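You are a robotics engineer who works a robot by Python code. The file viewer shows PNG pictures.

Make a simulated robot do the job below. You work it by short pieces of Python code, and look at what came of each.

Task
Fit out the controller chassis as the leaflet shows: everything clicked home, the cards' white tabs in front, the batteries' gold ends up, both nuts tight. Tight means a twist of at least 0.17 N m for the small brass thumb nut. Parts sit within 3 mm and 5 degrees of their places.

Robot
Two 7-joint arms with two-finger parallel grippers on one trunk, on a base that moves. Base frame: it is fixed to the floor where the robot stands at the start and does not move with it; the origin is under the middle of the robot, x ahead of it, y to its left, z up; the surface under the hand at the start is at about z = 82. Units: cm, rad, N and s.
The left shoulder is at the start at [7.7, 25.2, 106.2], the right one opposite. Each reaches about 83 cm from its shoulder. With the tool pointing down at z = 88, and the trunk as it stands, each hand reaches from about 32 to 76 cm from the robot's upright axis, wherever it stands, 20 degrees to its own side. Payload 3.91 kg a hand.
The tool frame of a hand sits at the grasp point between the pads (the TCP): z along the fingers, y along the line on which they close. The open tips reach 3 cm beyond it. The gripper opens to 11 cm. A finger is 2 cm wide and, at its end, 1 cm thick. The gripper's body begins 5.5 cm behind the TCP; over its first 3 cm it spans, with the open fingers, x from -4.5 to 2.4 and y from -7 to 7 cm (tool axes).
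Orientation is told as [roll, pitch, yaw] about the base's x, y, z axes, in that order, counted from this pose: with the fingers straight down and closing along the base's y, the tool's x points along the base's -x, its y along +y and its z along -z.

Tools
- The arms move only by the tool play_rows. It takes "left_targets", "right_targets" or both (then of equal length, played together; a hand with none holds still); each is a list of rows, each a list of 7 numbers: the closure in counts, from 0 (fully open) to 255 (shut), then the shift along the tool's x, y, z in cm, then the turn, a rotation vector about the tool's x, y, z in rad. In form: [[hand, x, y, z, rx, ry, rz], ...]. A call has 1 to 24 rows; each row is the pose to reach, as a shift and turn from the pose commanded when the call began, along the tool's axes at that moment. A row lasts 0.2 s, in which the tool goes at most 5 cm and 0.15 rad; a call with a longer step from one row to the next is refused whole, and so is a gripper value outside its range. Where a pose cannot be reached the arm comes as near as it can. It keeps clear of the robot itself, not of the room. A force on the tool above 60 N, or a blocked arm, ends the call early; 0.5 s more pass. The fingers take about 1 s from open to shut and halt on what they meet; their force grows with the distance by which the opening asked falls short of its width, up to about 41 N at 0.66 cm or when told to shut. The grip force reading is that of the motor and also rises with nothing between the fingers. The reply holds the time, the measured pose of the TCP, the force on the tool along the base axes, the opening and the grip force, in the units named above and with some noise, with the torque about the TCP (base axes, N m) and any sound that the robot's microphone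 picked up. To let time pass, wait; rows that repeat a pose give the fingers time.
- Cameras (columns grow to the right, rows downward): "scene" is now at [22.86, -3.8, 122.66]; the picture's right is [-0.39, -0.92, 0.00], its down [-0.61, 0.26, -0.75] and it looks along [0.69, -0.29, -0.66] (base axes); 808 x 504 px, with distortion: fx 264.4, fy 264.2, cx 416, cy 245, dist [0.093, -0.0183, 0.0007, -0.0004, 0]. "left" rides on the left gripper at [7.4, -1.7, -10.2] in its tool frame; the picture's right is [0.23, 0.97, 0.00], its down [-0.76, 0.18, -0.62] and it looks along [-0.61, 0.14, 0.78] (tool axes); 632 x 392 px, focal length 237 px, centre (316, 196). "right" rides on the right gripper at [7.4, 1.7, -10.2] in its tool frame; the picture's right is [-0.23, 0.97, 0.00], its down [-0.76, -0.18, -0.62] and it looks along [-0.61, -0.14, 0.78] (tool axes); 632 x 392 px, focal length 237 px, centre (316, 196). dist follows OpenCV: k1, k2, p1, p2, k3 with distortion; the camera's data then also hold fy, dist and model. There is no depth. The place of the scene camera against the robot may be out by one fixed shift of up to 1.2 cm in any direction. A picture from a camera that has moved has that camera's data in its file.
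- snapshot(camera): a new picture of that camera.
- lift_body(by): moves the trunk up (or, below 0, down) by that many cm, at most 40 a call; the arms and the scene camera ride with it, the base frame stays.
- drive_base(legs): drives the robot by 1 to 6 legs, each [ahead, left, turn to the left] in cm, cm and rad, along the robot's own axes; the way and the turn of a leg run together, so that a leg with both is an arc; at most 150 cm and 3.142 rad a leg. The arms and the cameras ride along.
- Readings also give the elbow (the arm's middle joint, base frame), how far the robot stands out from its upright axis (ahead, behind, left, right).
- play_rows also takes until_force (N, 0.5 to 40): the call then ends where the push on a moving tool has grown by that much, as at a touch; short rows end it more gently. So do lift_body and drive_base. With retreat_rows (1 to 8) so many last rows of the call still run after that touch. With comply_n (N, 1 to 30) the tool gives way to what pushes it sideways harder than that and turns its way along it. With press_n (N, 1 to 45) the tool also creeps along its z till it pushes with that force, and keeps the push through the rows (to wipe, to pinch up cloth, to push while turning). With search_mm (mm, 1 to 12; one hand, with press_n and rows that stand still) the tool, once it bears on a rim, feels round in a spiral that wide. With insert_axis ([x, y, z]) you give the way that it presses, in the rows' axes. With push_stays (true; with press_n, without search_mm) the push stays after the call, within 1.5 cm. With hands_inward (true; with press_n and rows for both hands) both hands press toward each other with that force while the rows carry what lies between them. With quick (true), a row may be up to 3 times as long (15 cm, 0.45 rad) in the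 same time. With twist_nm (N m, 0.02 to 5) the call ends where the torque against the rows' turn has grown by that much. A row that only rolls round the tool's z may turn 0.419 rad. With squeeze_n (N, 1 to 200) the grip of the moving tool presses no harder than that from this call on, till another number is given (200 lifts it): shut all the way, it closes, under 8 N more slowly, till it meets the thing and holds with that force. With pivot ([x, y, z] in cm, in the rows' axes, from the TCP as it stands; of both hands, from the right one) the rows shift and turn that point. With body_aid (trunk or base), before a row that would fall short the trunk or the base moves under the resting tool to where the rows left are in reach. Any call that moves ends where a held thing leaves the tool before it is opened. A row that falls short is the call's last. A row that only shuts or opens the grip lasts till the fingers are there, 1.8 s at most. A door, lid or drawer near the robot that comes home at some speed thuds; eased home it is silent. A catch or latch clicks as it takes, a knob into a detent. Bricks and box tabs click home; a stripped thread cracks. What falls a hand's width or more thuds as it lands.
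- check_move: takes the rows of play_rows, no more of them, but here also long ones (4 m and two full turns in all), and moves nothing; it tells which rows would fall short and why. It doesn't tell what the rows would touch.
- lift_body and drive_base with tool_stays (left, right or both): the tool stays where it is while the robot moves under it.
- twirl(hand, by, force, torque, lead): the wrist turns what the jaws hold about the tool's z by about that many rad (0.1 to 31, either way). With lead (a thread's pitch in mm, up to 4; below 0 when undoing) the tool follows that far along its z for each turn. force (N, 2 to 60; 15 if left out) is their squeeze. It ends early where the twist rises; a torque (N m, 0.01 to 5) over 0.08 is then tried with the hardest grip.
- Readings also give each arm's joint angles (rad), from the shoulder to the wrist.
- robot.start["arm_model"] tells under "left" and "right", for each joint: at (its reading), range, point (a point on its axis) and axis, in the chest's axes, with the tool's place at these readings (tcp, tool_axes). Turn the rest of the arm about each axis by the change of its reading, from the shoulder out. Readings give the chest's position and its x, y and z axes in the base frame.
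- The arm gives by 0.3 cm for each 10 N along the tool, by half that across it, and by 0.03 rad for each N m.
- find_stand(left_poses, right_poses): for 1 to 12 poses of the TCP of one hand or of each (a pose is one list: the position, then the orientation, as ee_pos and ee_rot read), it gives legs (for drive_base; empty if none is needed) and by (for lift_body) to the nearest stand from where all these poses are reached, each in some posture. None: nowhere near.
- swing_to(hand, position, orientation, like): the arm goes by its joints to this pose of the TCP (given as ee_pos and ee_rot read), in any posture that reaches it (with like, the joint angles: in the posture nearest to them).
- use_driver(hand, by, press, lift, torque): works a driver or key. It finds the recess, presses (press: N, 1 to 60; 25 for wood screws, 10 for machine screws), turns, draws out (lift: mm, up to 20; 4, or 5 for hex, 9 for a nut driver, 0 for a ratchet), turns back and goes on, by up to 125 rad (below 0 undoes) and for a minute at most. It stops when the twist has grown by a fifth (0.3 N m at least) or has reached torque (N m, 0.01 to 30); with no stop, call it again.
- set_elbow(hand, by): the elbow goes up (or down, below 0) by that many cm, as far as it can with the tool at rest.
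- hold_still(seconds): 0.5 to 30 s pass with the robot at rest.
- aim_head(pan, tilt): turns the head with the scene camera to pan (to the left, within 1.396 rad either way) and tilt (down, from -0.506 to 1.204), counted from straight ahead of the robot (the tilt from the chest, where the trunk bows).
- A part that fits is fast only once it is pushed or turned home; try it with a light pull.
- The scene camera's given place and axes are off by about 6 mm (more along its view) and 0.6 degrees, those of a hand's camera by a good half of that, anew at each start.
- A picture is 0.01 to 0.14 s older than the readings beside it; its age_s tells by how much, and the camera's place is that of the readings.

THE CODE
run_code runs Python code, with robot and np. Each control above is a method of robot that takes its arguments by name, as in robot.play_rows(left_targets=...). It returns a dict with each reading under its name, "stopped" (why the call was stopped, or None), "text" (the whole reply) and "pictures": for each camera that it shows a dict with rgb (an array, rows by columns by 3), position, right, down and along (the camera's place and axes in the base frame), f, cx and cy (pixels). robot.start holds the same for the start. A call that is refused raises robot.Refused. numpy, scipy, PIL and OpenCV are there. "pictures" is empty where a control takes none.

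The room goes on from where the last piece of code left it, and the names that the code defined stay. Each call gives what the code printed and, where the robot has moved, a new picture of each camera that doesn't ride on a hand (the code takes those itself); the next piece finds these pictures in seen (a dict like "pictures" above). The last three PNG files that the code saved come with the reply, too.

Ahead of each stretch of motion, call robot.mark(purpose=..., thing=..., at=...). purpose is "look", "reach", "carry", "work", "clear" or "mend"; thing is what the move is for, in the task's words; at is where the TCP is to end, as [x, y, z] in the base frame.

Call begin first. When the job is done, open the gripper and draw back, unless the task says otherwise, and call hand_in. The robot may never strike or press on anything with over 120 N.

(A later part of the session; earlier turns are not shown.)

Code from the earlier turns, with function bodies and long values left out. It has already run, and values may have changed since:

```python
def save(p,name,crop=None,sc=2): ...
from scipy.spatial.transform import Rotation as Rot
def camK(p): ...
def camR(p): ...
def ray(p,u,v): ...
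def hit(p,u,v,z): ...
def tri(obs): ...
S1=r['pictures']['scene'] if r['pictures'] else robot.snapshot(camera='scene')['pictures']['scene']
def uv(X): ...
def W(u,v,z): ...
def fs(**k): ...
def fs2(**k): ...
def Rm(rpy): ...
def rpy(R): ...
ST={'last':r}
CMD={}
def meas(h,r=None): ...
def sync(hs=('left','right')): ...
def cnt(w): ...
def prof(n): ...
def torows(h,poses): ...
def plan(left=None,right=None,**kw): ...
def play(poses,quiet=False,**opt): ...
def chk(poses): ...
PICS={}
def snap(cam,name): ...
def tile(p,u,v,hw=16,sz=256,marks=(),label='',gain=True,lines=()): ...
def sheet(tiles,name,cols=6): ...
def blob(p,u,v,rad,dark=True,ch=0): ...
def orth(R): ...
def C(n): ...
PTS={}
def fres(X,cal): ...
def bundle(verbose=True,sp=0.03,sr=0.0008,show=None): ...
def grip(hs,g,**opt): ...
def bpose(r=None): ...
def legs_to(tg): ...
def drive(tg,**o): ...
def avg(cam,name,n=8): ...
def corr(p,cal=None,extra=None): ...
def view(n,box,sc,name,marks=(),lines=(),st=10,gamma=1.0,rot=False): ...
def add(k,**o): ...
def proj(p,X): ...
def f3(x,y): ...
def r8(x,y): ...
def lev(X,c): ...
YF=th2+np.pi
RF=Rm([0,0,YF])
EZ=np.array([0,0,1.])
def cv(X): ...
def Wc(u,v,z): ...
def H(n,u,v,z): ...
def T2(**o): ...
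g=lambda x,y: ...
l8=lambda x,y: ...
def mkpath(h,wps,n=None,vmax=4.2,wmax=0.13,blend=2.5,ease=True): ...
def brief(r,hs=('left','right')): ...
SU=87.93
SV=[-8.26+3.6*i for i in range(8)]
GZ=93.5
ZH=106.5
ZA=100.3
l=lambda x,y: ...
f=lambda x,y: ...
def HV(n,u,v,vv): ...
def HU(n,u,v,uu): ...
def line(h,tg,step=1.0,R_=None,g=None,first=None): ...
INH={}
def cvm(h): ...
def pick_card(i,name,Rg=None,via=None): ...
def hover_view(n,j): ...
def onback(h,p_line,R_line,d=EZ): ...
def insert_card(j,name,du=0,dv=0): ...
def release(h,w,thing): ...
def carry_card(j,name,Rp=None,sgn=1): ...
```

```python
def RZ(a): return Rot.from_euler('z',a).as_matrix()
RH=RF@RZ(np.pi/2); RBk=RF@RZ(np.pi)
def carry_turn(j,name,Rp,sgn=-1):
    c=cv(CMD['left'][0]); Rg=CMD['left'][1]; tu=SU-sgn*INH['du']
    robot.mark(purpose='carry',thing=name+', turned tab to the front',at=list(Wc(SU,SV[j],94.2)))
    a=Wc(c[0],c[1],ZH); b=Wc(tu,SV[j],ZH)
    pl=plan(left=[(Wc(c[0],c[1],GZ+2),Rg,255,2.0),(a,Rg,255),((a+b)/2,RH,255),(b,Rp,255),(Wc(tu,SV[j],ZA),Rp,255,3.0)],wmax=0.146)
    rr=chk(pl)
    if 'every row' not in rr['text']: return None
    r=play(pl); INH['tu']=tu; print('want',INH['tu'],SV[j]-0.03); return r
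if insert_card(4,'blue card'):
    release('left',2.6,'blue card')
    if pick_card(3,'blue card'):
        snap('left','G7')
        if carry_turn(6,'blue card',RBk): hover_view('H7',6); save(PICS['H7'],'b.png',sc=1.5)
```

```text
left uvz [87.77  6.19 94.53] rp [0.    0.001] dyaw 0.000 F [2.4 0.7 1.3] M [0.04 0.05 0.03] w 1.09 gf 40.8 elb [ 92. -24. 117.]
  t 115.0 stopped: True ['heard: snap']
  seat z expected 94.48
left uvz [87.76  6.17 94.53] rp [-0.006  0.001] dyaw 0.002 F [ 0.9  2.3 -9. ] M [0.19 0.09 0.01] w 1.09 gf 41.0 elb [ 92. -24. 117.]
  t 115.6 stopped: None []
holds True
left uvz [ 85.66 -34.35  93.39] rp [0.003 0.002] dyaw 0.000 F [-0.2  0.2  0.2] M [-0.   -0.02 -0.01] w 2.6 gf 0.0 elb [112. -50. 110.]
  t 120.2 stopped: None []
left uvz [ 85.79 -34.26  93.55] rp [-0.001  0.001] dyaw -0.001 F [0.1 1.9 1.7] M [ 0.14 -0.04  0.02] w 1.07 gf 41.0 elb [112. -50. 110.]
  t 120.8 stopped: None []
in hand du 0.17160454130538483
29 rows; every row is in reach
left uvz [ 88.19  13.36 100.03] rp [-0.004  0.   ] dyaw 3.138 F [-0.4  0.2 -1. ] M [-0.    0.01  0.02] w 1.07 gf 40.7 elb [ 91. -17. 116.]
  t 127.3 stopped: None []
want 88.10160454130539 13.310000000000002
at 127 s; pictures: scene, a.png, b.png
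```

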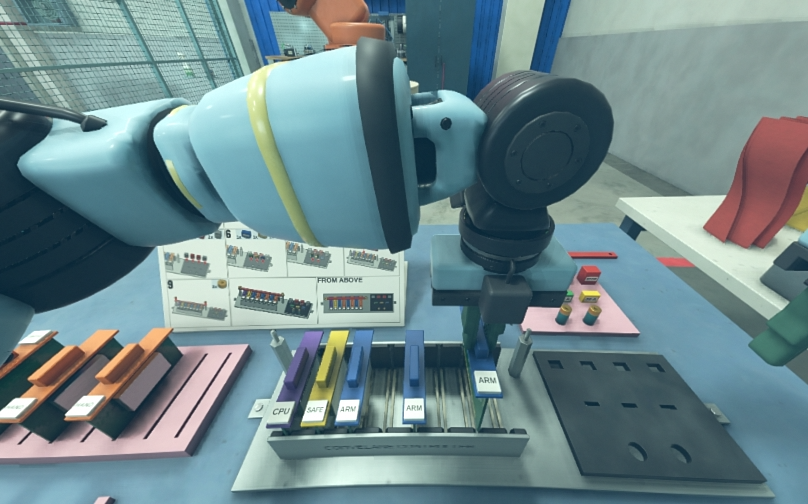

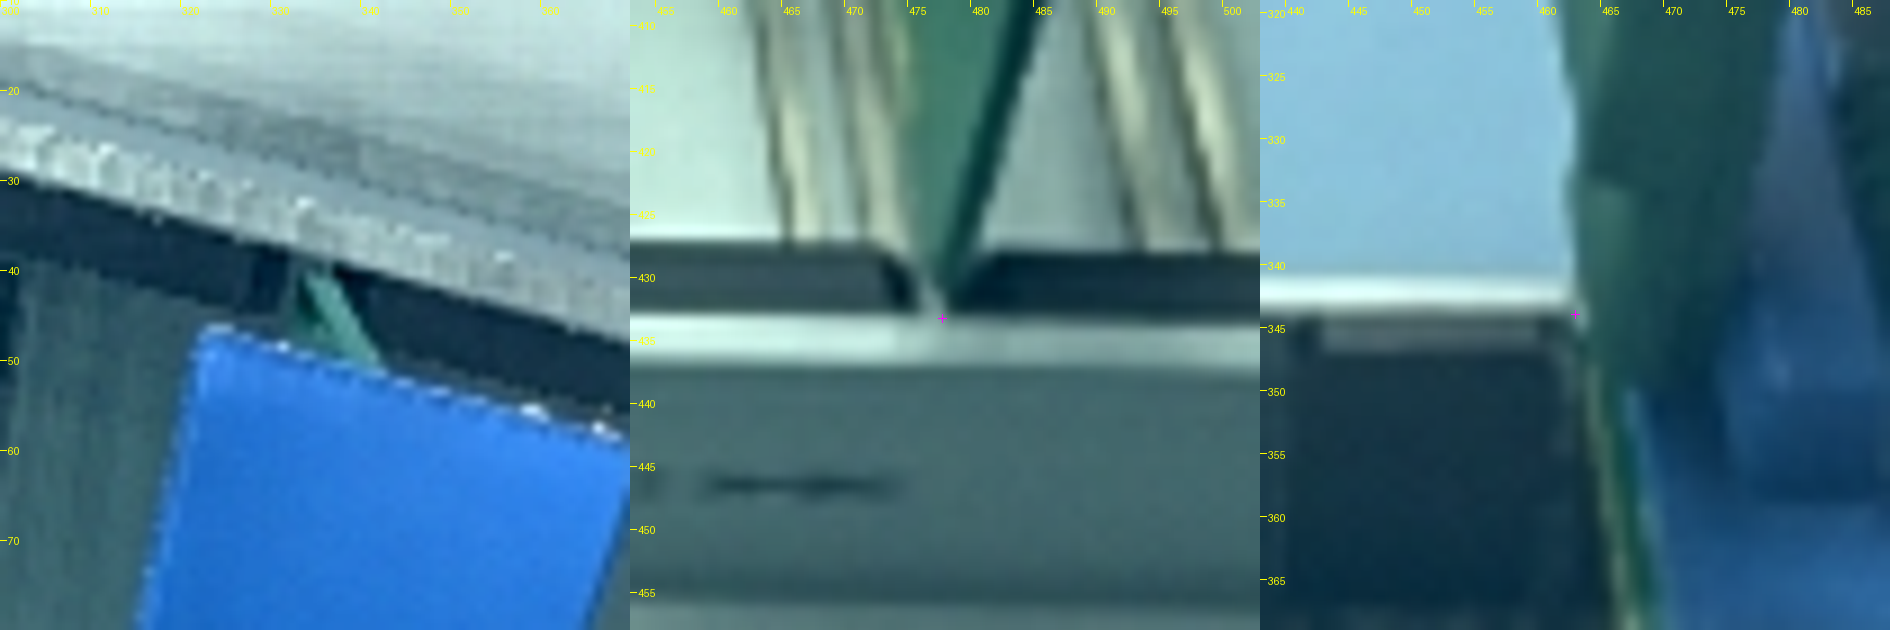

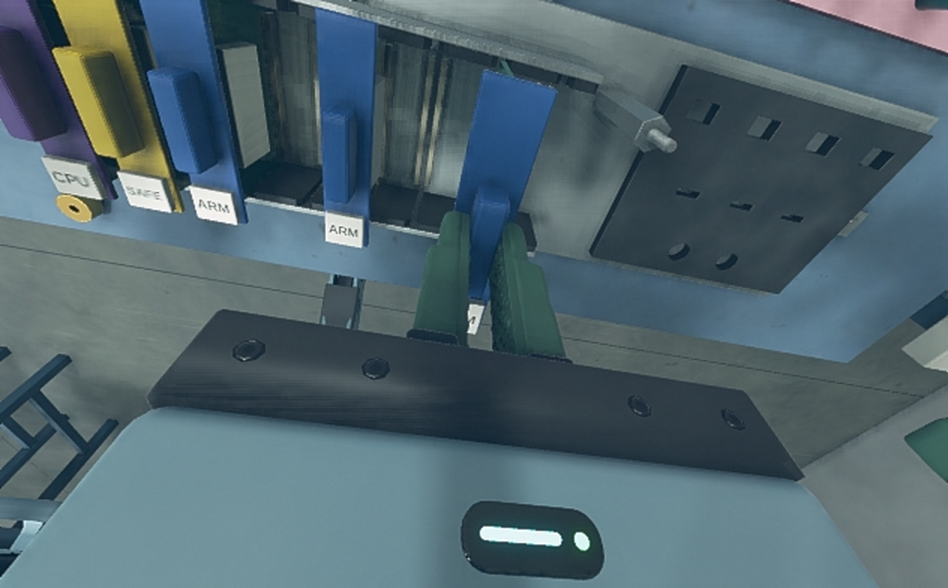

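```python
if insert_card(6,'blue card',du=0.05,dv=0.03):
    release('left',2.6,'blue card')
    if pick_card(6,'orange card',Rg=RBk):
        snap('left','G4')
        if carry_turn(3,'orange card',RF): hover_view('H4',3)
```

```text
left uvz [88.16 13.38 94.3 ] rp [-0.002  0.   ] dyaw 3.139 F [2.8 0.5 0.9] M [0.09 0.01 0.08] w 1.07 gf 40.7 elb [ 91. -17. 113.]
  t 132.2 stopped: True ['heard: snap']
  seat z expected 94.33
left uvz [88.16 13.37 94.3 ] rp [ 0.    -0.002] dyaw 3.138 F [  1.3   1.9 -10.7] M [0.12 0.03 0.02] w 1.07 gf 40.6 elb [ 91. -17. 113.]
  t 132.8 stopped: None []
holds True
left uvz [ 85.89 -45.04  93.39] rp [-0.002 -0.002] dyaw 3.138 F [0.3 0.  2.2] M [-0.05  0.   -0.02] w 2.6 gf 0.6 elb [116. -51. 108.]
  t 138.1 stopped: None []
left uvz [ 86.   -45.05  93.57] rp [ 0.005 -0.001] dyaw 3.139 F [1.3 2.1 5.1] M [0.16 0.01 0.01] w 1.08 gf 40.8 elb [116. -51. 108.]
  t 138.7 stopped: None []
in hand du -0.04351181471955101
29 rows; every row is in reach
left uvz [ 87.98   2.65 100.15] rp [-0.002 -0.003] dyaw -0.004 F [ 0.2  0.6 -0.8] M [ 0.02  0.01 -0.01] w 1.07 gf 40.7 elb [ 94. -27. 121.]
  t 145.3 stopped: None []
want 87.88648818528046 2.510000000000001
at 145 s; pictures: scene, a.png
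```

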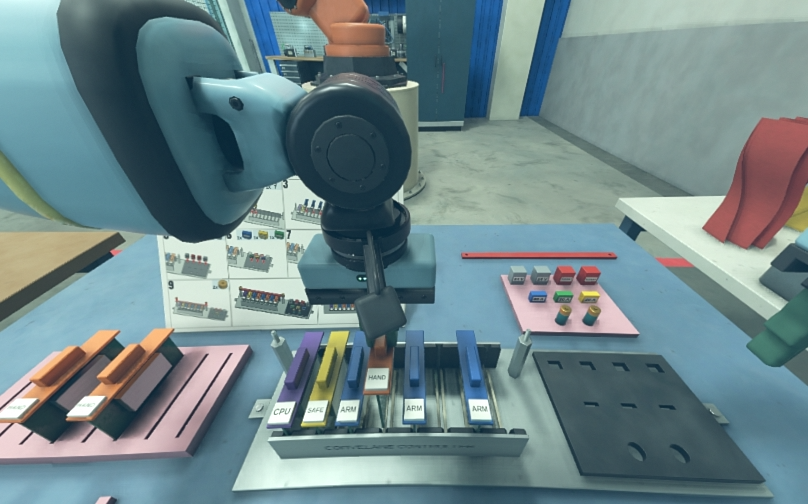

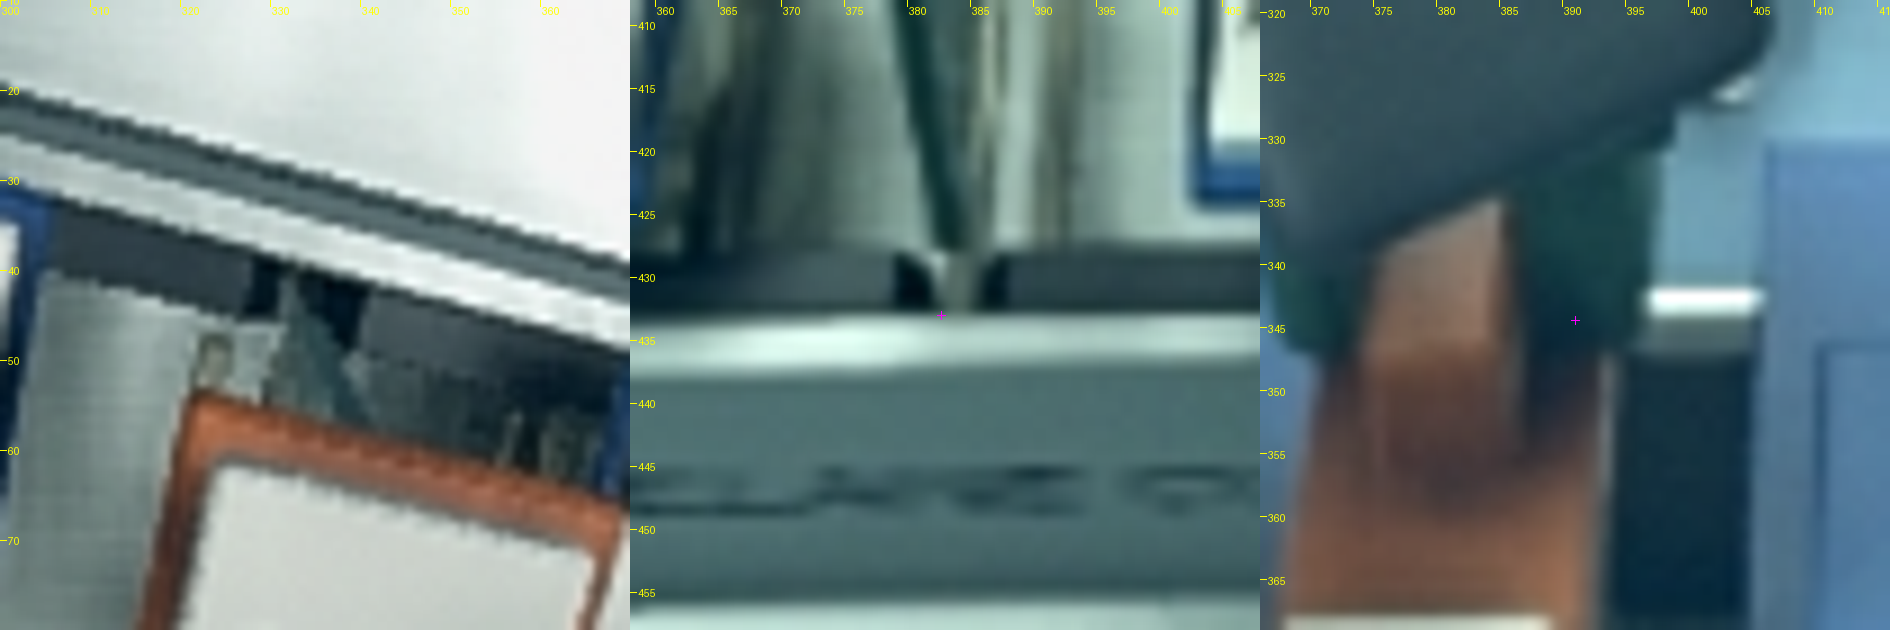

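```python
avg('left','H4',4)
sheet([tile(PICS[n],335,47,hw=18,sz=612) for n in('L11','H3','H4','G4','H5','H7')],'a.png',3)
sheet([tile(PICS[n],325,170,hw=60,sz=600) for n in('L11','H4','G4')],'b.png',3)
```

```text
frame diff 16.747610436579695
at 145 s; pictures: a.png, b.png
```

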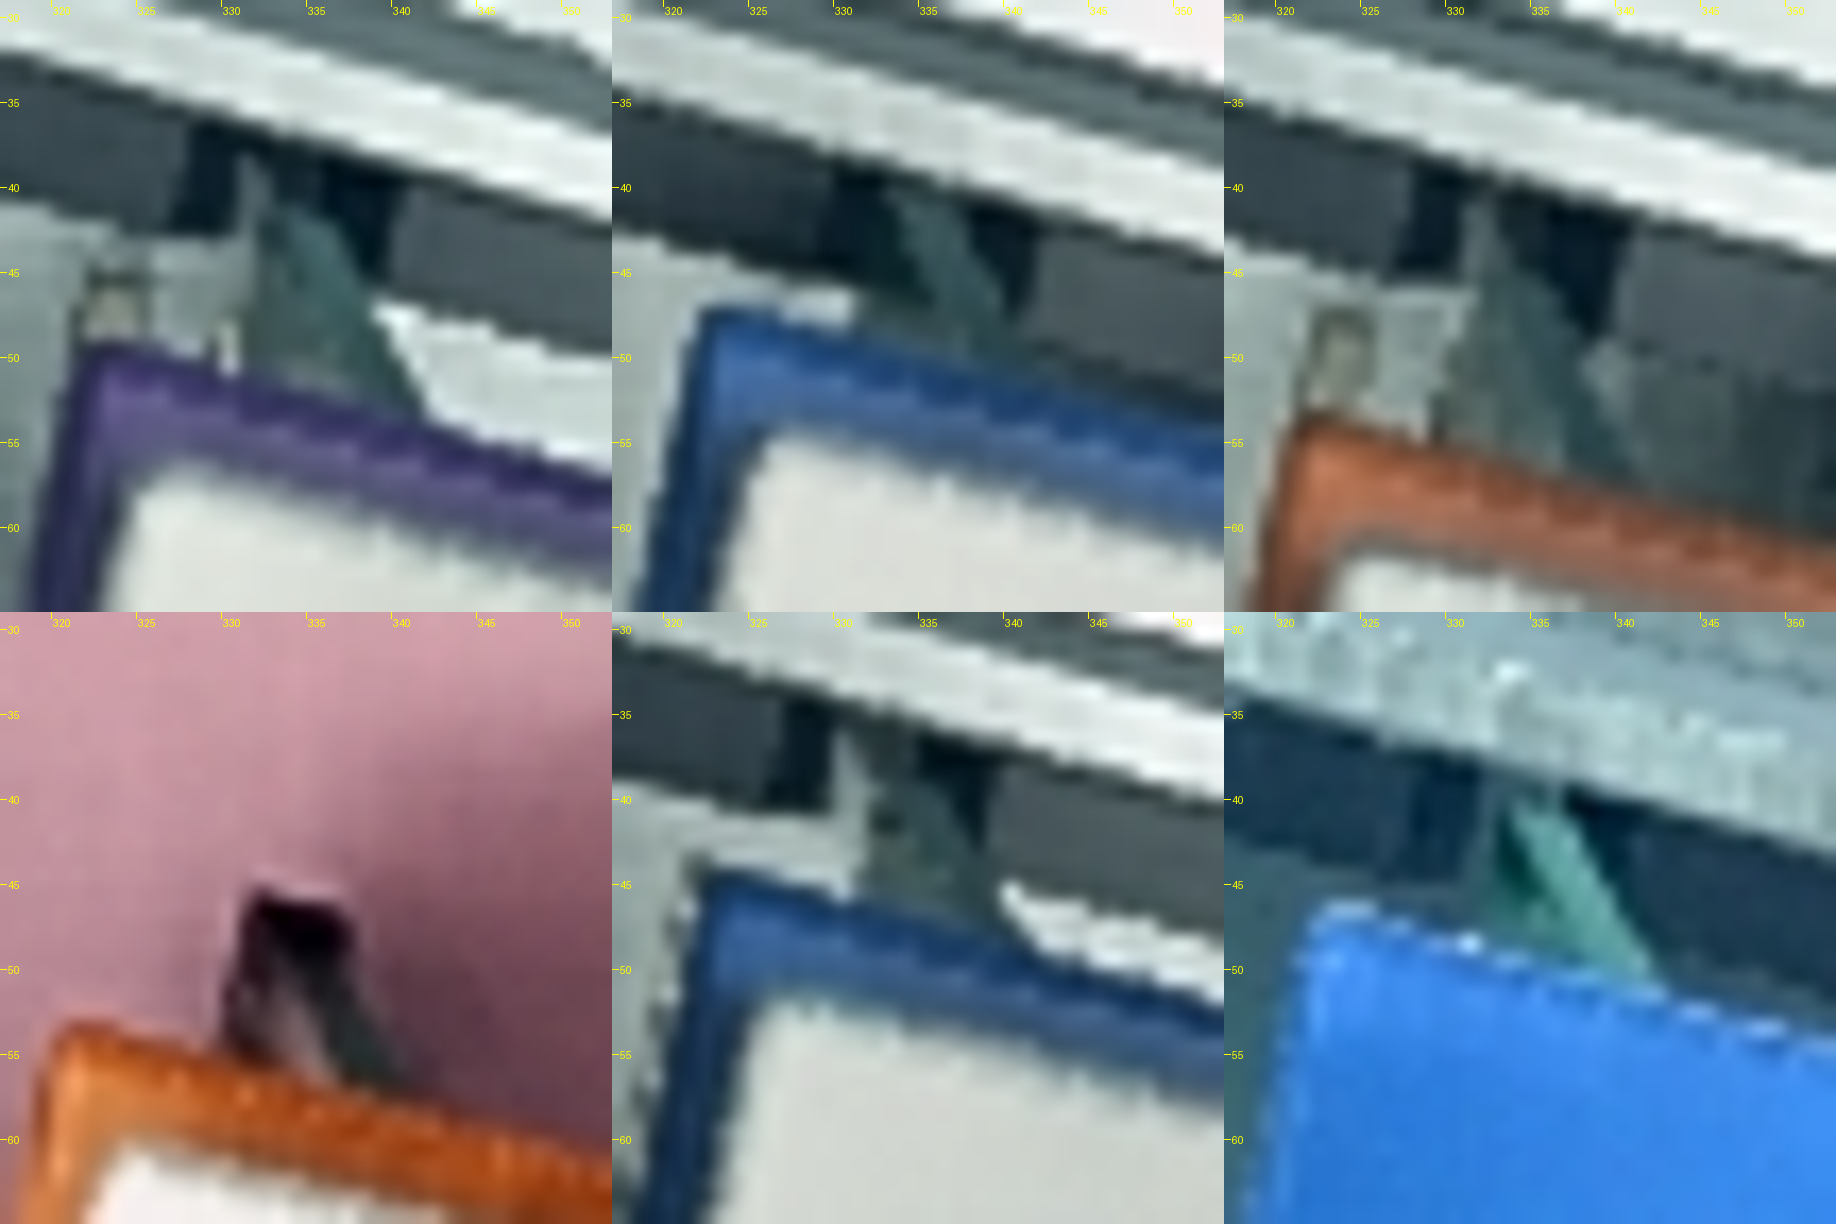

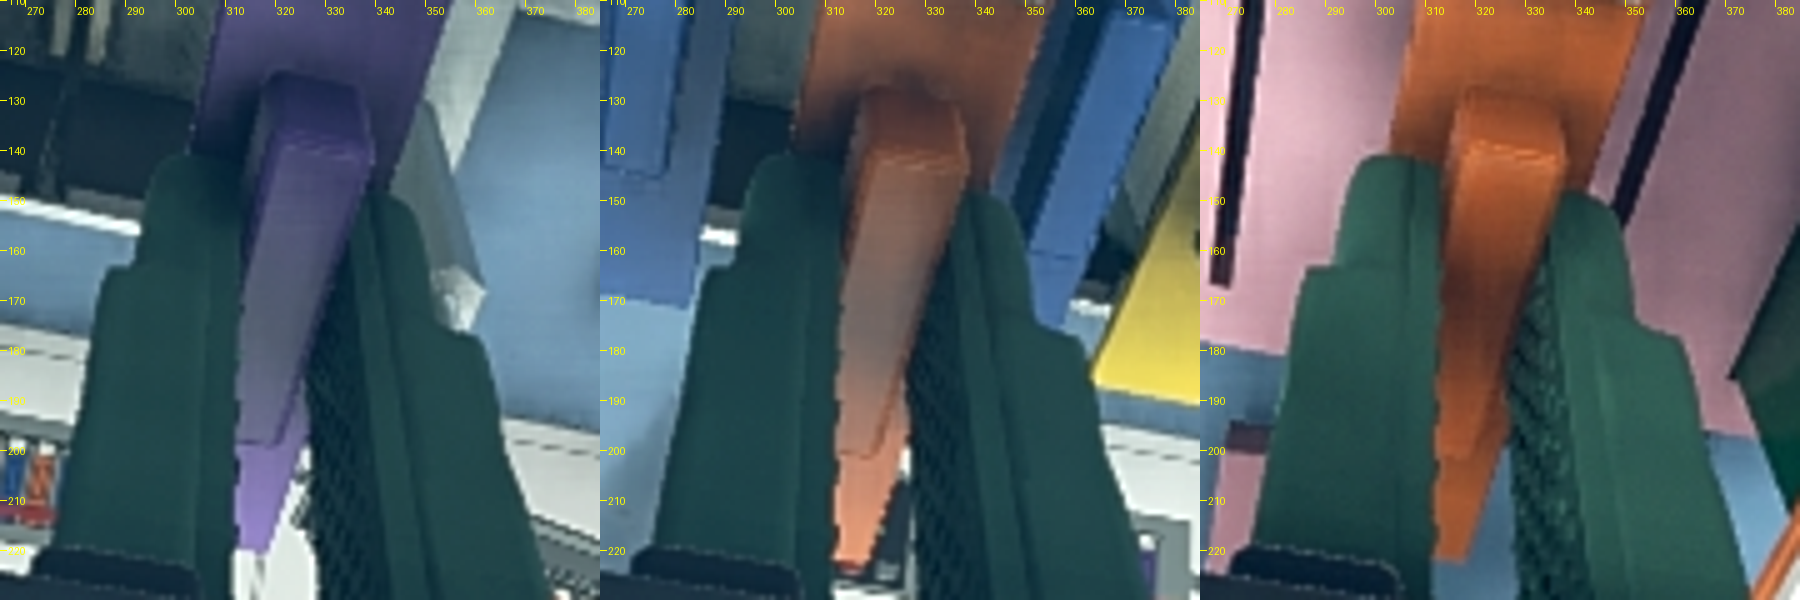

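```python
def hover_view(n,j):
    snap('left',n); snap('left',n); snap('scene',n+'s')
    q=proj(C(n+'s'),[Wc(93.47,SV[j],88.17),Wc(82.42,SV[j],88.17)])
    sheet([tile(PICS[n],335,47,hw=18,sz=612),tile(PICS[n+'s'],*q[0],hw=18,sz=612,marks=q)],'a.png',3)
INH['tu']=88.17
if insert_card(3,'orange card',dv=0.1):
    release('left',2.6,'orange card')
    if pick_card(4,'orange card') and carry_card(5,'orange card'): hover_view('H6',5)
```

```text
left uvz [88.12  2.57 94.28] rp [-0.004 -0.003] dyaw -0.002 F [2.7 0.1 0.7] M [ 0.03 -0.01  0.07] w 1.07 gf 41.3 elb [ 93. -28. 118.]
  t 150.2 stopped: True ['heard: snap']
  seat z expected 94.35
left uvz [88.13  2.57 94.28] rp [-0.004 -0.003] dyaw -0.002 F [  0.5   1.3 -10.9] M [0.11 0.03 0.04] w 1.07 gf 41.2 elb [ 93. -28. 117.]
  t 150.8 stopped: None []
holds True
left uvz [ 86.   -37.98  93.34] rp [-0.002 -0.002] dyaw 0.004 F [ 0.8 -0.6  0.8] M [-0.02 -0.04  0.01] w 2.6 gf 0.1 elb [114. -51. 110.]
  t 155.5 stopped: None []
left uvz [ 85.95 -38.03  93.42] rp [-0.004 -0.002] dyaw 0.004 F [0.8 1.  1.1] M [0.09 0.   0.01] w 1.14 gf 40.7 elb [114. -51. 110.]
  t 156.0 stopped: None []
in hand du 0.012951340363272834
left uvz [ 87.74   9.75 100.22] rp [-0.002 -0.002] dyaw 0.004 F [ 0.3  0.2 -0.3] M [-0.    0.03 -0.01] w 1.13 gf 41.3 elb [ 93. -21. 121.]
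  t 160.2 stopped: None []
want 87.91704865963673 9.71
at 160 s; pictures: scene, a.png
```

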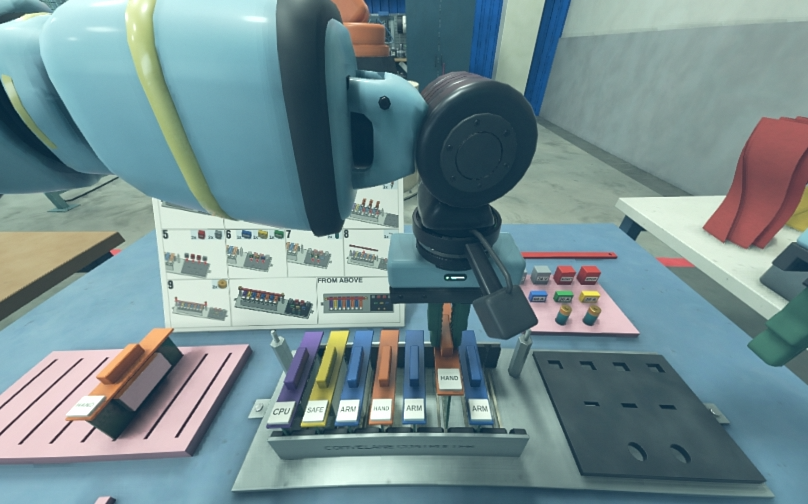

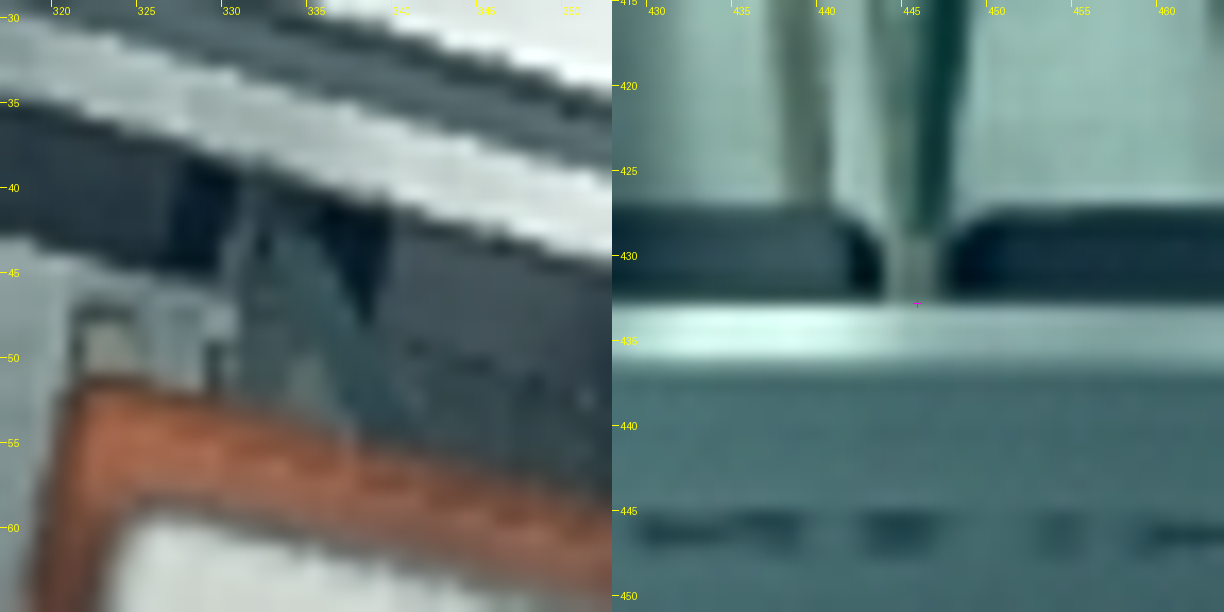

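```python
INH['tu']=87.89
if insert_card(5,'orange card',dv=0.03):
    release('left',2.6,'orange card')
    if pick_card(2,'orange card') and carry_card(7,'orange card'): hover_view('H8',7)
```

```text
left uvz [88.02  9.77 94.19] rp [-0.004 -0.002] dyaw 0.004 F [2.5 0.8 1.3] M [0.11 0.05 0.02] w 1.13 gf 41.2 elb [ 92. -21. 118.]
  t 165.0 stopped: True ['heard: snap']
  seat z expected 94.2
left uvz [88.04  9.75 94.19] rp [-0.004 -0.003] dyaw 0.005 F [-0.3  3.4 -8.5] M [0.22 0.12 0.04] w 1.13 gf 41.5 elb [ 92. -21. 119.]
  t 165.6 stopped: None []
holds True
left uvz [ 86.07 -30.68  93.51] rp [-0.001  0.005] dyaw -0.004 F [ 0.  -1.2 -0.5] M [-0.04  0.02 -0.02] w 2.63 gf 0.0 elb [111. -49. 111.]
  t 170.3 stopped: None []
left uvz [ 86.05 -30.64  93.51] rp [-0.001  0.003] dyaw -0.004 F [-0.2  0.7 -0.3] M [ 0.08 -0.    0.02] w 1.13 gf 41.0 elb [111. -49. 111.]
  t 170.8 stopped: None []
in hand du -0.09230481127588064
left uvz [ 88.25  16.88 100.31] rp [-0.001  0.005] dyaw -0.004 F [-0.2  0.1 -1.1] M [ 0.   -0.01  0.01] w 1.12 gf 41.1 elb [ 94. -13. 121.]
  t 175.0 stopped: None []
want 88.02230481127589 16.909999999999997
at 175 s; pictures: scene, a.png
```

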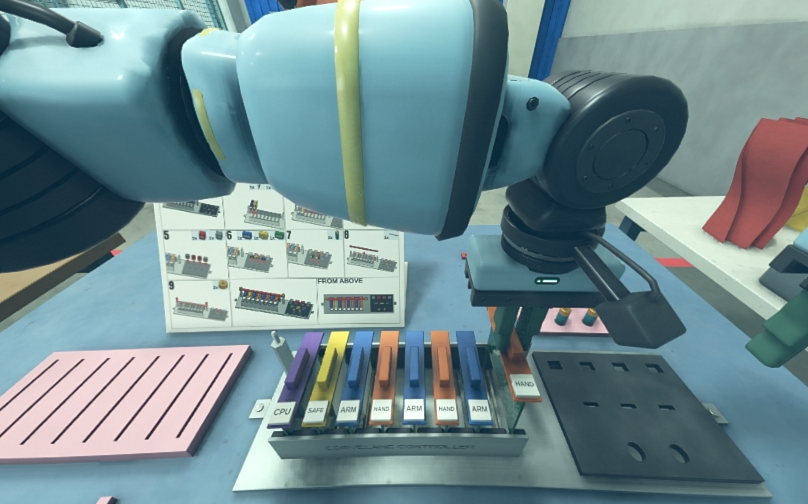

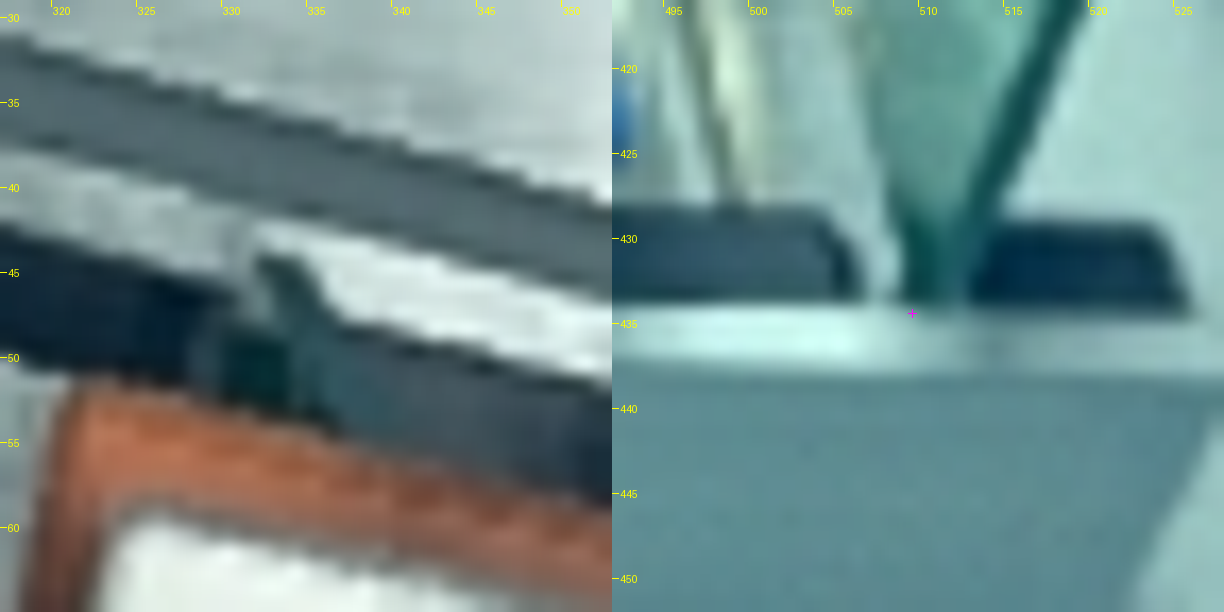

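```python
INH['tu']=87.95
if insert_card(7,'orange card',dv=0.0):
    release('left',2.6,'orange card')
g=lambda x,y:(490+x/10,255+y/10)
view('S0',(205,205,335,275),12,'a.png',gamma=0.9)
view('R1',(560,130,632,250),9,'b.png',gamma=0.7)
view(dict(S1),(670,355,808,500),8,'c.png',gamma=0.9)
```

```text
left uvz [88.11 17.04 94.28] rp [-0.002  0.005] dyaw -0.003 F [ 2.5 -0.6  3.1] M [ 0.03 -0.03  0.07] w 1.12 gf 41.1 elb [ 92. -13. 118.]
  t 179.8 stopped: True ['heard: snap']
  seat z expected 94.29
left uvz [88.09 17.02 94.28] rp [-0.002  0.005] dyaw -0.004 F [ 2.6  2.  -8.3] M [0.2  0.02 0.09] w 1.12 gf 41.3 elb [ 92. -14. 118.]
  t 180.4 stopped: None []
holds True
at 181 s; pictures: scene, a.png, b.png, c.png
```

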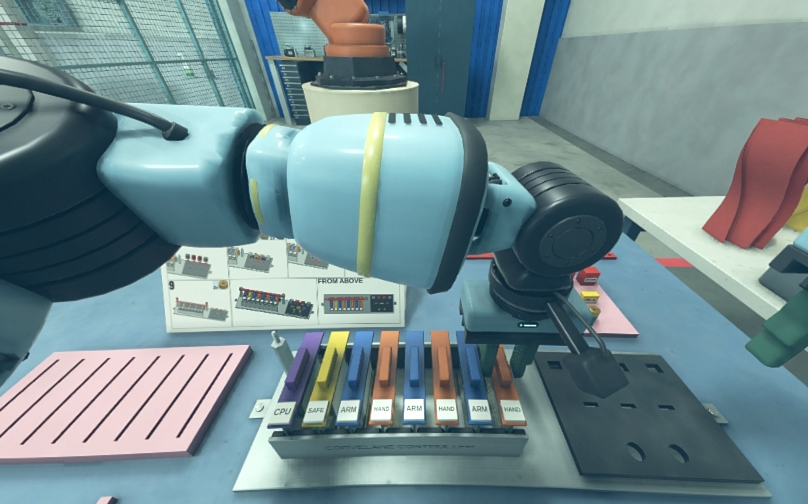

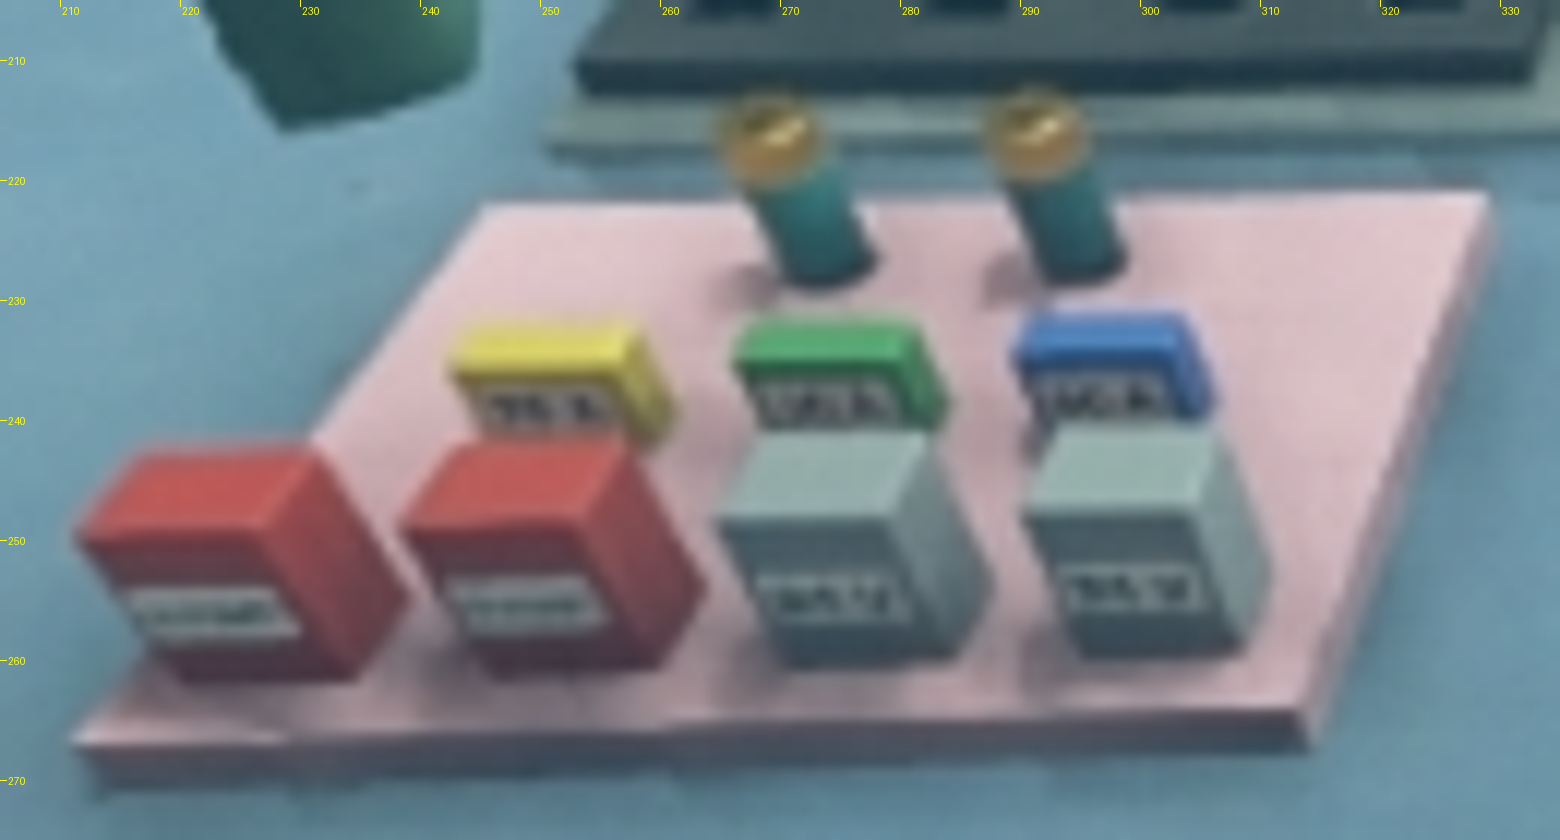

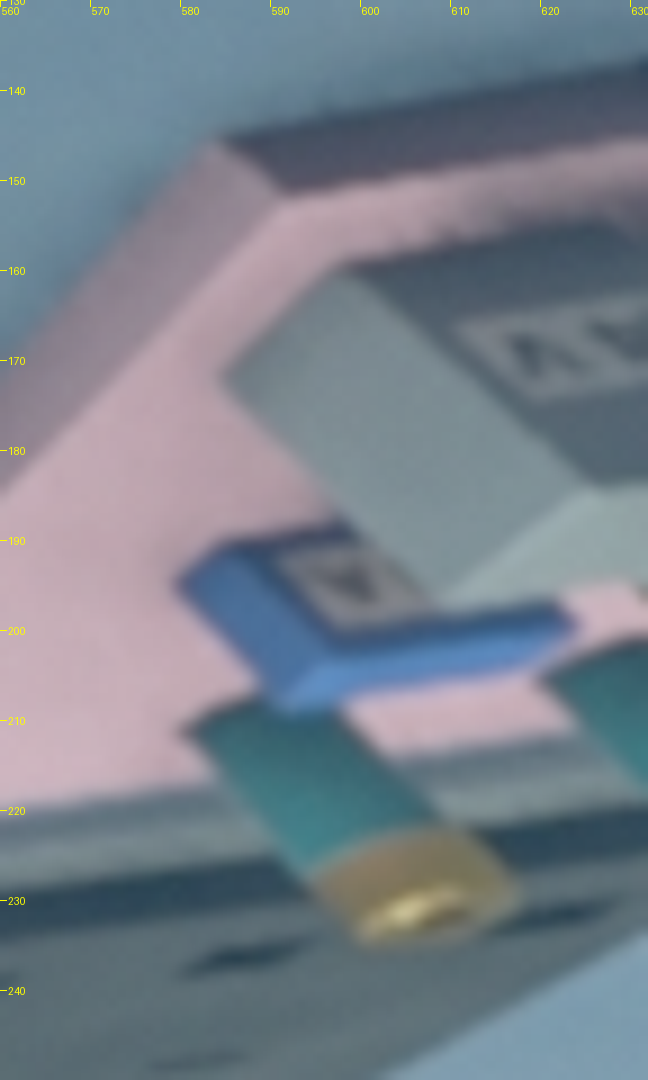

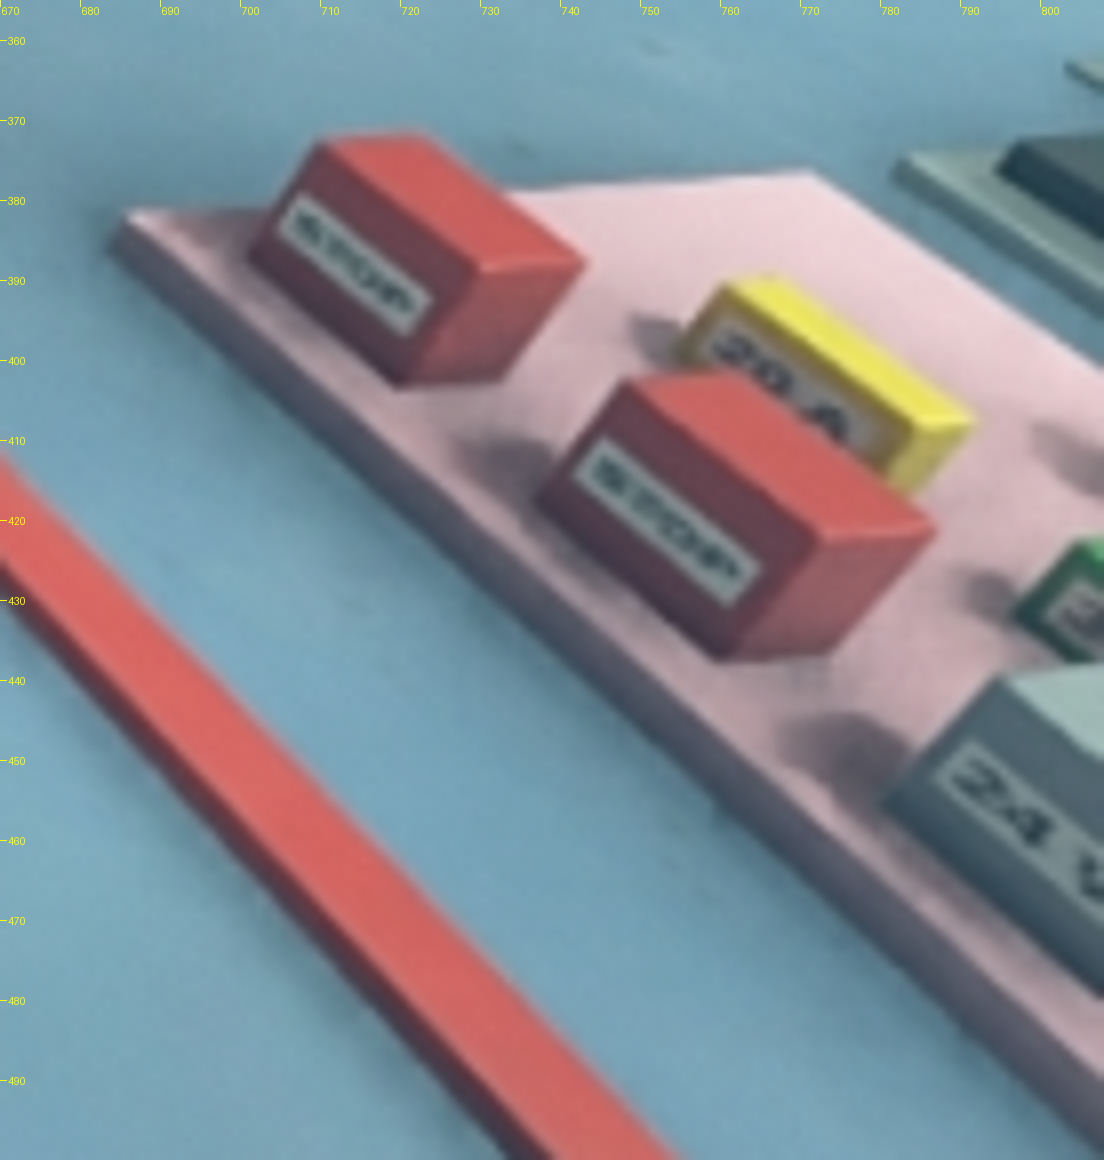

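```python
a=lambda x,y:(490+x/10,255+y/10); b=lambda x,y:(205+x/12,205+y/12)
dat=dict(R0=([(211,96),(340,96),(380,162),(243,162)],[(1197,508),(1022,510),(1065,424),(1215,422)]),
R1=([(445,98),(578,99),(622,162),(482,162)],[(890,514),(716,517),(768,433),(930,432)]),
R2=([(684,95),(818,95),(868,162),(724,162)],[(576,518),(398,523),(460,441),(625,438)]),
R3=([(925,96),(1065,96),(1120,164),(978,164)],[(260,530),(74,537),(143,450),(318,446)]),
Fb=([(410,346),(562,346),(583,392),(426,392)],[(1175,354),(1012,356),(1030,315),(1188,314)]),
Fg=([(666,346),(820,346),(846,392),(686,392)],[(903,360),(732,362),(753,321),(918,320)]),
Fy=([(925,347),(1084,347),(1116,394),(953,394)],[(622,367),(448,370),(472,326),(643,323)]),
B0=([(770,520)],[(1036,122)]),B1=([(1065,527)],[(770,126)]))
PART={}
for k,(A,B) in dat.items():
    X=np.array([T2(F3=a(*p),S0=b(*q))[0] for p,q in zip(A,B)]); PART[k]=X.mean(0); print(k,X.mean(0).round(2),'size',np.ptp(X,axis=0).round(2))
print(cv(PTS['gFL']),cv(PTS['gFR']),T2(F3=a(335,750),S0=b(1488,193)),T2(F3=a(1515,773),S0=b(485,205)),T2(F3=a(113,183),S0=b(1300,708)))
zs=83.65
for i,c in enumerate([[(138,144),(212,146),(237,197),(160,196)],[(331,149),(409,152),(436,205),(356,203)],[(529,156),(609,159),(642,212),(560,210)],[(733,163),(811,166),(852,220),(772,217)],[(358,393),(443,396),(458,422),(370,420)],[(581,402),(670,405),(686,432),(596,429)],[(812,413),(902,416),(921,443),(830,440)]]):
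    X=np.array([H('F3',*f3(*q),zs) for q in c]); print(i,X.mean(0).round(2),np.ptp(X,axis=0).round(2))
print('batt hole',H('R8',*r8(414,384),zs),H('R8',*r8(504,384),zs))
```

```text
R0 [63.76 27.76 86.7 ] size [2.16 2.75 0.08]
R1 [63.76 32.56 86.68] size [2.09 2.7  0.06]
R2 [63.72 37.35 86.73] size [2.07 2.68 0.04]
R3 [63.68 42.17 86.69] size [2.08 2.74 0.02]
Fb [69.14 30.19 85.25] size [1.16 2.85 0.05]
Fg [69.1  34.98 85.27] size [1.14 2.88 0.06]
Fy [69.08 39.77 85.29] size [1.2  2.9  0.04]
B0 [74.04 32.53 86.62] size [0. 0. 0.]
B1 [74.06 37.37 86.6 ] size [0. 0. 0.]
[76.169 25.267 82.892] [76.096 44.813 82.892] (array([76.27, 25.3 , 83.1 ]), [[0.3, -0.1], [0.2, 0.1]]) (array([76.23, 44.71, 83.21]), [[0.6, -0.2], [0.4, 0.2]]) (array([61.49, 25.29, 83.1 ]), [[0.0, -0.0], [0.0, 0.0]])
0 [82.59 27.89 83.65] [1.38 1.89 0.  ]
1 [82.59 32.67 83.65] [1.41 2.02 0.  ]
2 [82.59 37.47 83.65] [1.39 2.02 0.  ]
3 [82.59 42.27 83.65] [1.37 1.87 0.  ]
4 [87.99 30.3  83.65] [0.56 1.9  0.  ]
5 [87.98 35.09 83.65] [0.57 1.92 0.  ]
6 [87.99 39.9  83.65] [0.56 1.89 0.  ]
batt hole [93.295 38.299 83.65 ] [92.816 36.492 83.65 ]
at 181 s; pictures: none, as the robot has not moved
```

```python
RS=RF@RZ(-np.pi/2); print(cv(RS[:,0]))
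sync(['right'])
c=cv(CMD['left'][0]); g=cnt(4.0)
hp=Wc(63.76,27.78,92.0)
pl=plan(left=[(Wc(c[0],c[1],99.5),RF,cnt(2.6),2.5),(Wc(90,5,100),RF,cnt(2.6)),(Wc(98,-20,100),RF,g)],right=[(Wc(70,31,98),RF@RZ(-1.3),cnt(3.4)),(hp,RS,cnt(3.4))])
rr=chk(pl)
if 'every row' in rr['text']:
    robot.mark(purpose='reach',thing='grey 24 V relay',at=list(Wc(63.76,27.78,87.8)))
    r=play(pl); snap('right','K0'); avg('right','K0',3); snap('scene','K0s'); snap('left','K0l')
    save(PICS['K0'],'a.png')
```

```text
[0. 1. 0.]
14 rows; right hand would fall short: row 12, 13, 14 (row 12: joint 2 at its end (1 is at the shoulder); short by 3.0 cm and 0.087 rad; another posture of the arm reaches the last pose; with body_aid the robot looks for a place from which the rows are in reach)
at 181 s; pictures: scene
```

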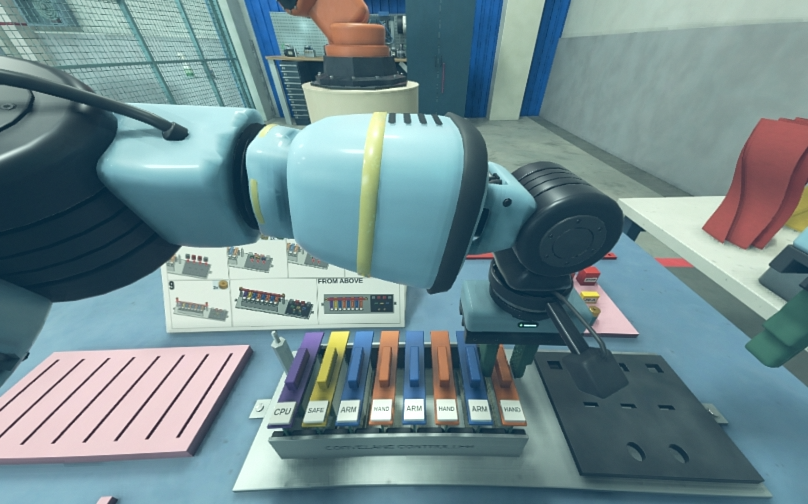

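```python
AM=robot.start['arm_model']
def fk(h,q,pts=False):
    m=AM[h]; Rr=np.eye(3); t=np.zeros(3); P=[];A=[]
    for i in range(7):
        a=np.array(m['axis'][i],float); a/=np.linalg.norm(a); p=np.array(m['point'][i],float)
        P.append(Rr@p+t); A.append(Rr@a); Ri=Rot.from_rotvec(a*(q[i]-m['at'][i])).as_matrix()
        t=Rr@(p-Ri@p)+t; Rr=Rr@Ri
    X=Rr@np.array(m['tcp'])+t; Rt=Rr@orth(np.array(m['tool_axes']).T)
    return (X,Rt,np.array(P),np.array(A)) if pts else (X,Rt)
st=ST['last']; CA=orth(np.array(st['chest axes']).T); CP=np.array(st['chest position'])
X,Rt=fk('right',st['right_joint angles']); print(CA@X+CP,st['right_ee_pos'],rpy(CA@Rt))
Pb,hb=bpose(); CAl=RZ(-hb)@CA; CPl=RZ(-hb)@(CP-Pb); print(CPl)
def ik(h,pos,Rr,stand,q0,it=120):
    u,v,a=stand; Rb=RZ(YF+a); ca=Rb@CAl; cp=Wc(u,v,0)+Rb@CPl
    Xt=ca.T@(pos-cp); Rt_=ca.T@Rr; q=np.array(q0,float); rg=np.array(AM[h]['range']); lo,hi=rg[:,0]+0.03,rg[:,1]-0.03
    for k in range(it):
        X,Rc,P,A=fk(h,q,True); e=np.r_[(Xt-X)/30,Rot.from_matrix(Rt_@Rc.T).as_rotvec()]
        J=np.vstack([np.cross(A,X-P).T/30,A.T]); Ji=J.T@np.linalg.inv(J@J.T+1e-4*np.eye(6))
        gq=0.02/(q-lo+0.1)**2-0.02/(hi-q+0.1)**2
        dq=Ji@e+(np.eye(7)-Ji@J)@np.clip(gq,-.1,.1)*(k<it-15); dq*=min(1,0.2/np.abs(dq).max()); q=np.clip(q+dq,lo,hi)
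    X,Rc,P,A=fk(h,q,True); mg=np.minimum(q-rg[:,0],rg[:,1]-q)
    return q,np.linalg.norm(Xt-X),mg.min(),int(mg.argmin())+1,cv(ca@P[3]+cp)
print(cv(Pb))
tg=dict(R0=(63.8,27.8,87.7),R3=(63.7,42.2,87.7),k0=(82.6,27.9,87.7),b0=(93,32.7,88),b0h=(93,32.7,94),bar=(53.7,36,85.4),barP=(83.6,4.3,94),nut=(100.3,20.2,85.4),post=(83.6,21.4,96))
for stand in [(130.9,6.5,0.2),(130.9,6.5,0.3),(128,4,0.25),(126,0,0.2),(124,-3,0.1),(128,0,0.3),(131,0,0.45)]:
    out=[]
    for k,t in tg.items():
        q,e,mg,j,el=ik('right',Wc(*t),RS if k not in('nut','post') else RF,stand,st['right_joint angles'],60); out.append('%s:%s'%(k,('j%d %.2f'%(j,mg)) if e<0.05 else 'X%.1f'%e))
    print(stand,out)
```

```text
[ 99.521   2.787 104.107] [99.57, 2.87, 104.05] [-0.002 -0.003  2.737]
[  5.63   -0.028 108.02 ]
[130.843   6.501   0.   ]
(130.9, 6.5, 0.2) ['R0:j2 0.10', 'R3:j2 0.32', 'k0:j4 0.38', 'b0:X0.6', 'b0h:j4 0.04', 'bar:X13.6', 'barP:X6.2', 'nut:X7.6', 'post:j2 0.28']
(130.9, 6.5, 0.3) ['R0:j2 0.28', 'R3:j2 0.48', 'k0:j4 0.29', 'b0:X2.6', 'b0h:X1.7', 'bar:j2 0.06', 'barP:X1.8', 'nut:X11.2', 'post:j4 0.32']
(128, 4, 0.25) ['R0:j2 0.31', 'R3:j2 0.50', 'k0:j4 0.23', 'b0:X3.8', 'b0h:X2.7', 'bar:j2 0.12', 'barP:X1.5', 'nut:X14.7', 'post:j4 0.24']
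(126, 0, 0.2) ['R0:j2 0.34', 'R3:j2 0.51', 'k0:j4 0.21', 'b0:X3.4', 'b0h:X2.4', 'bar:j2 0.13', 'barP:X0.5', 'nut:X16.0', 'post:j4 0.20']
(124, -3, 0.1) ['R0:j2 0.26', 'R3:j2 0.43', 'k0:j4 0.24', 'b0:X2.3', 'b0h:X1.4', 'bar:j2 0.03', 'barP:X1.0', 'nut:X15.5', 'post:j4 0.21']
(128, 0, 0.3) ['R0:j2 0.45', 'R3:j2 0.63', 'k0:j4 0.21', 'b0:X3.0', 'b0h:X2.0', 'bar:j2 0.25', 'barP:j2 0.12', 'nut:X14.6', 'post:j4 0.19']
(131, 0, 0.45) ['R0:j2 0.63', 'R3:j6 0.58', 'k0:j4 0.22', 'b0:X2.0', 'b0h:X1.1', 'bar:j1 0.41', 'barP:j4 0.30', 'nut:X13.9', 'post:j4 0.19']
at 181 s; pictures: none, as the robot has not moved
```

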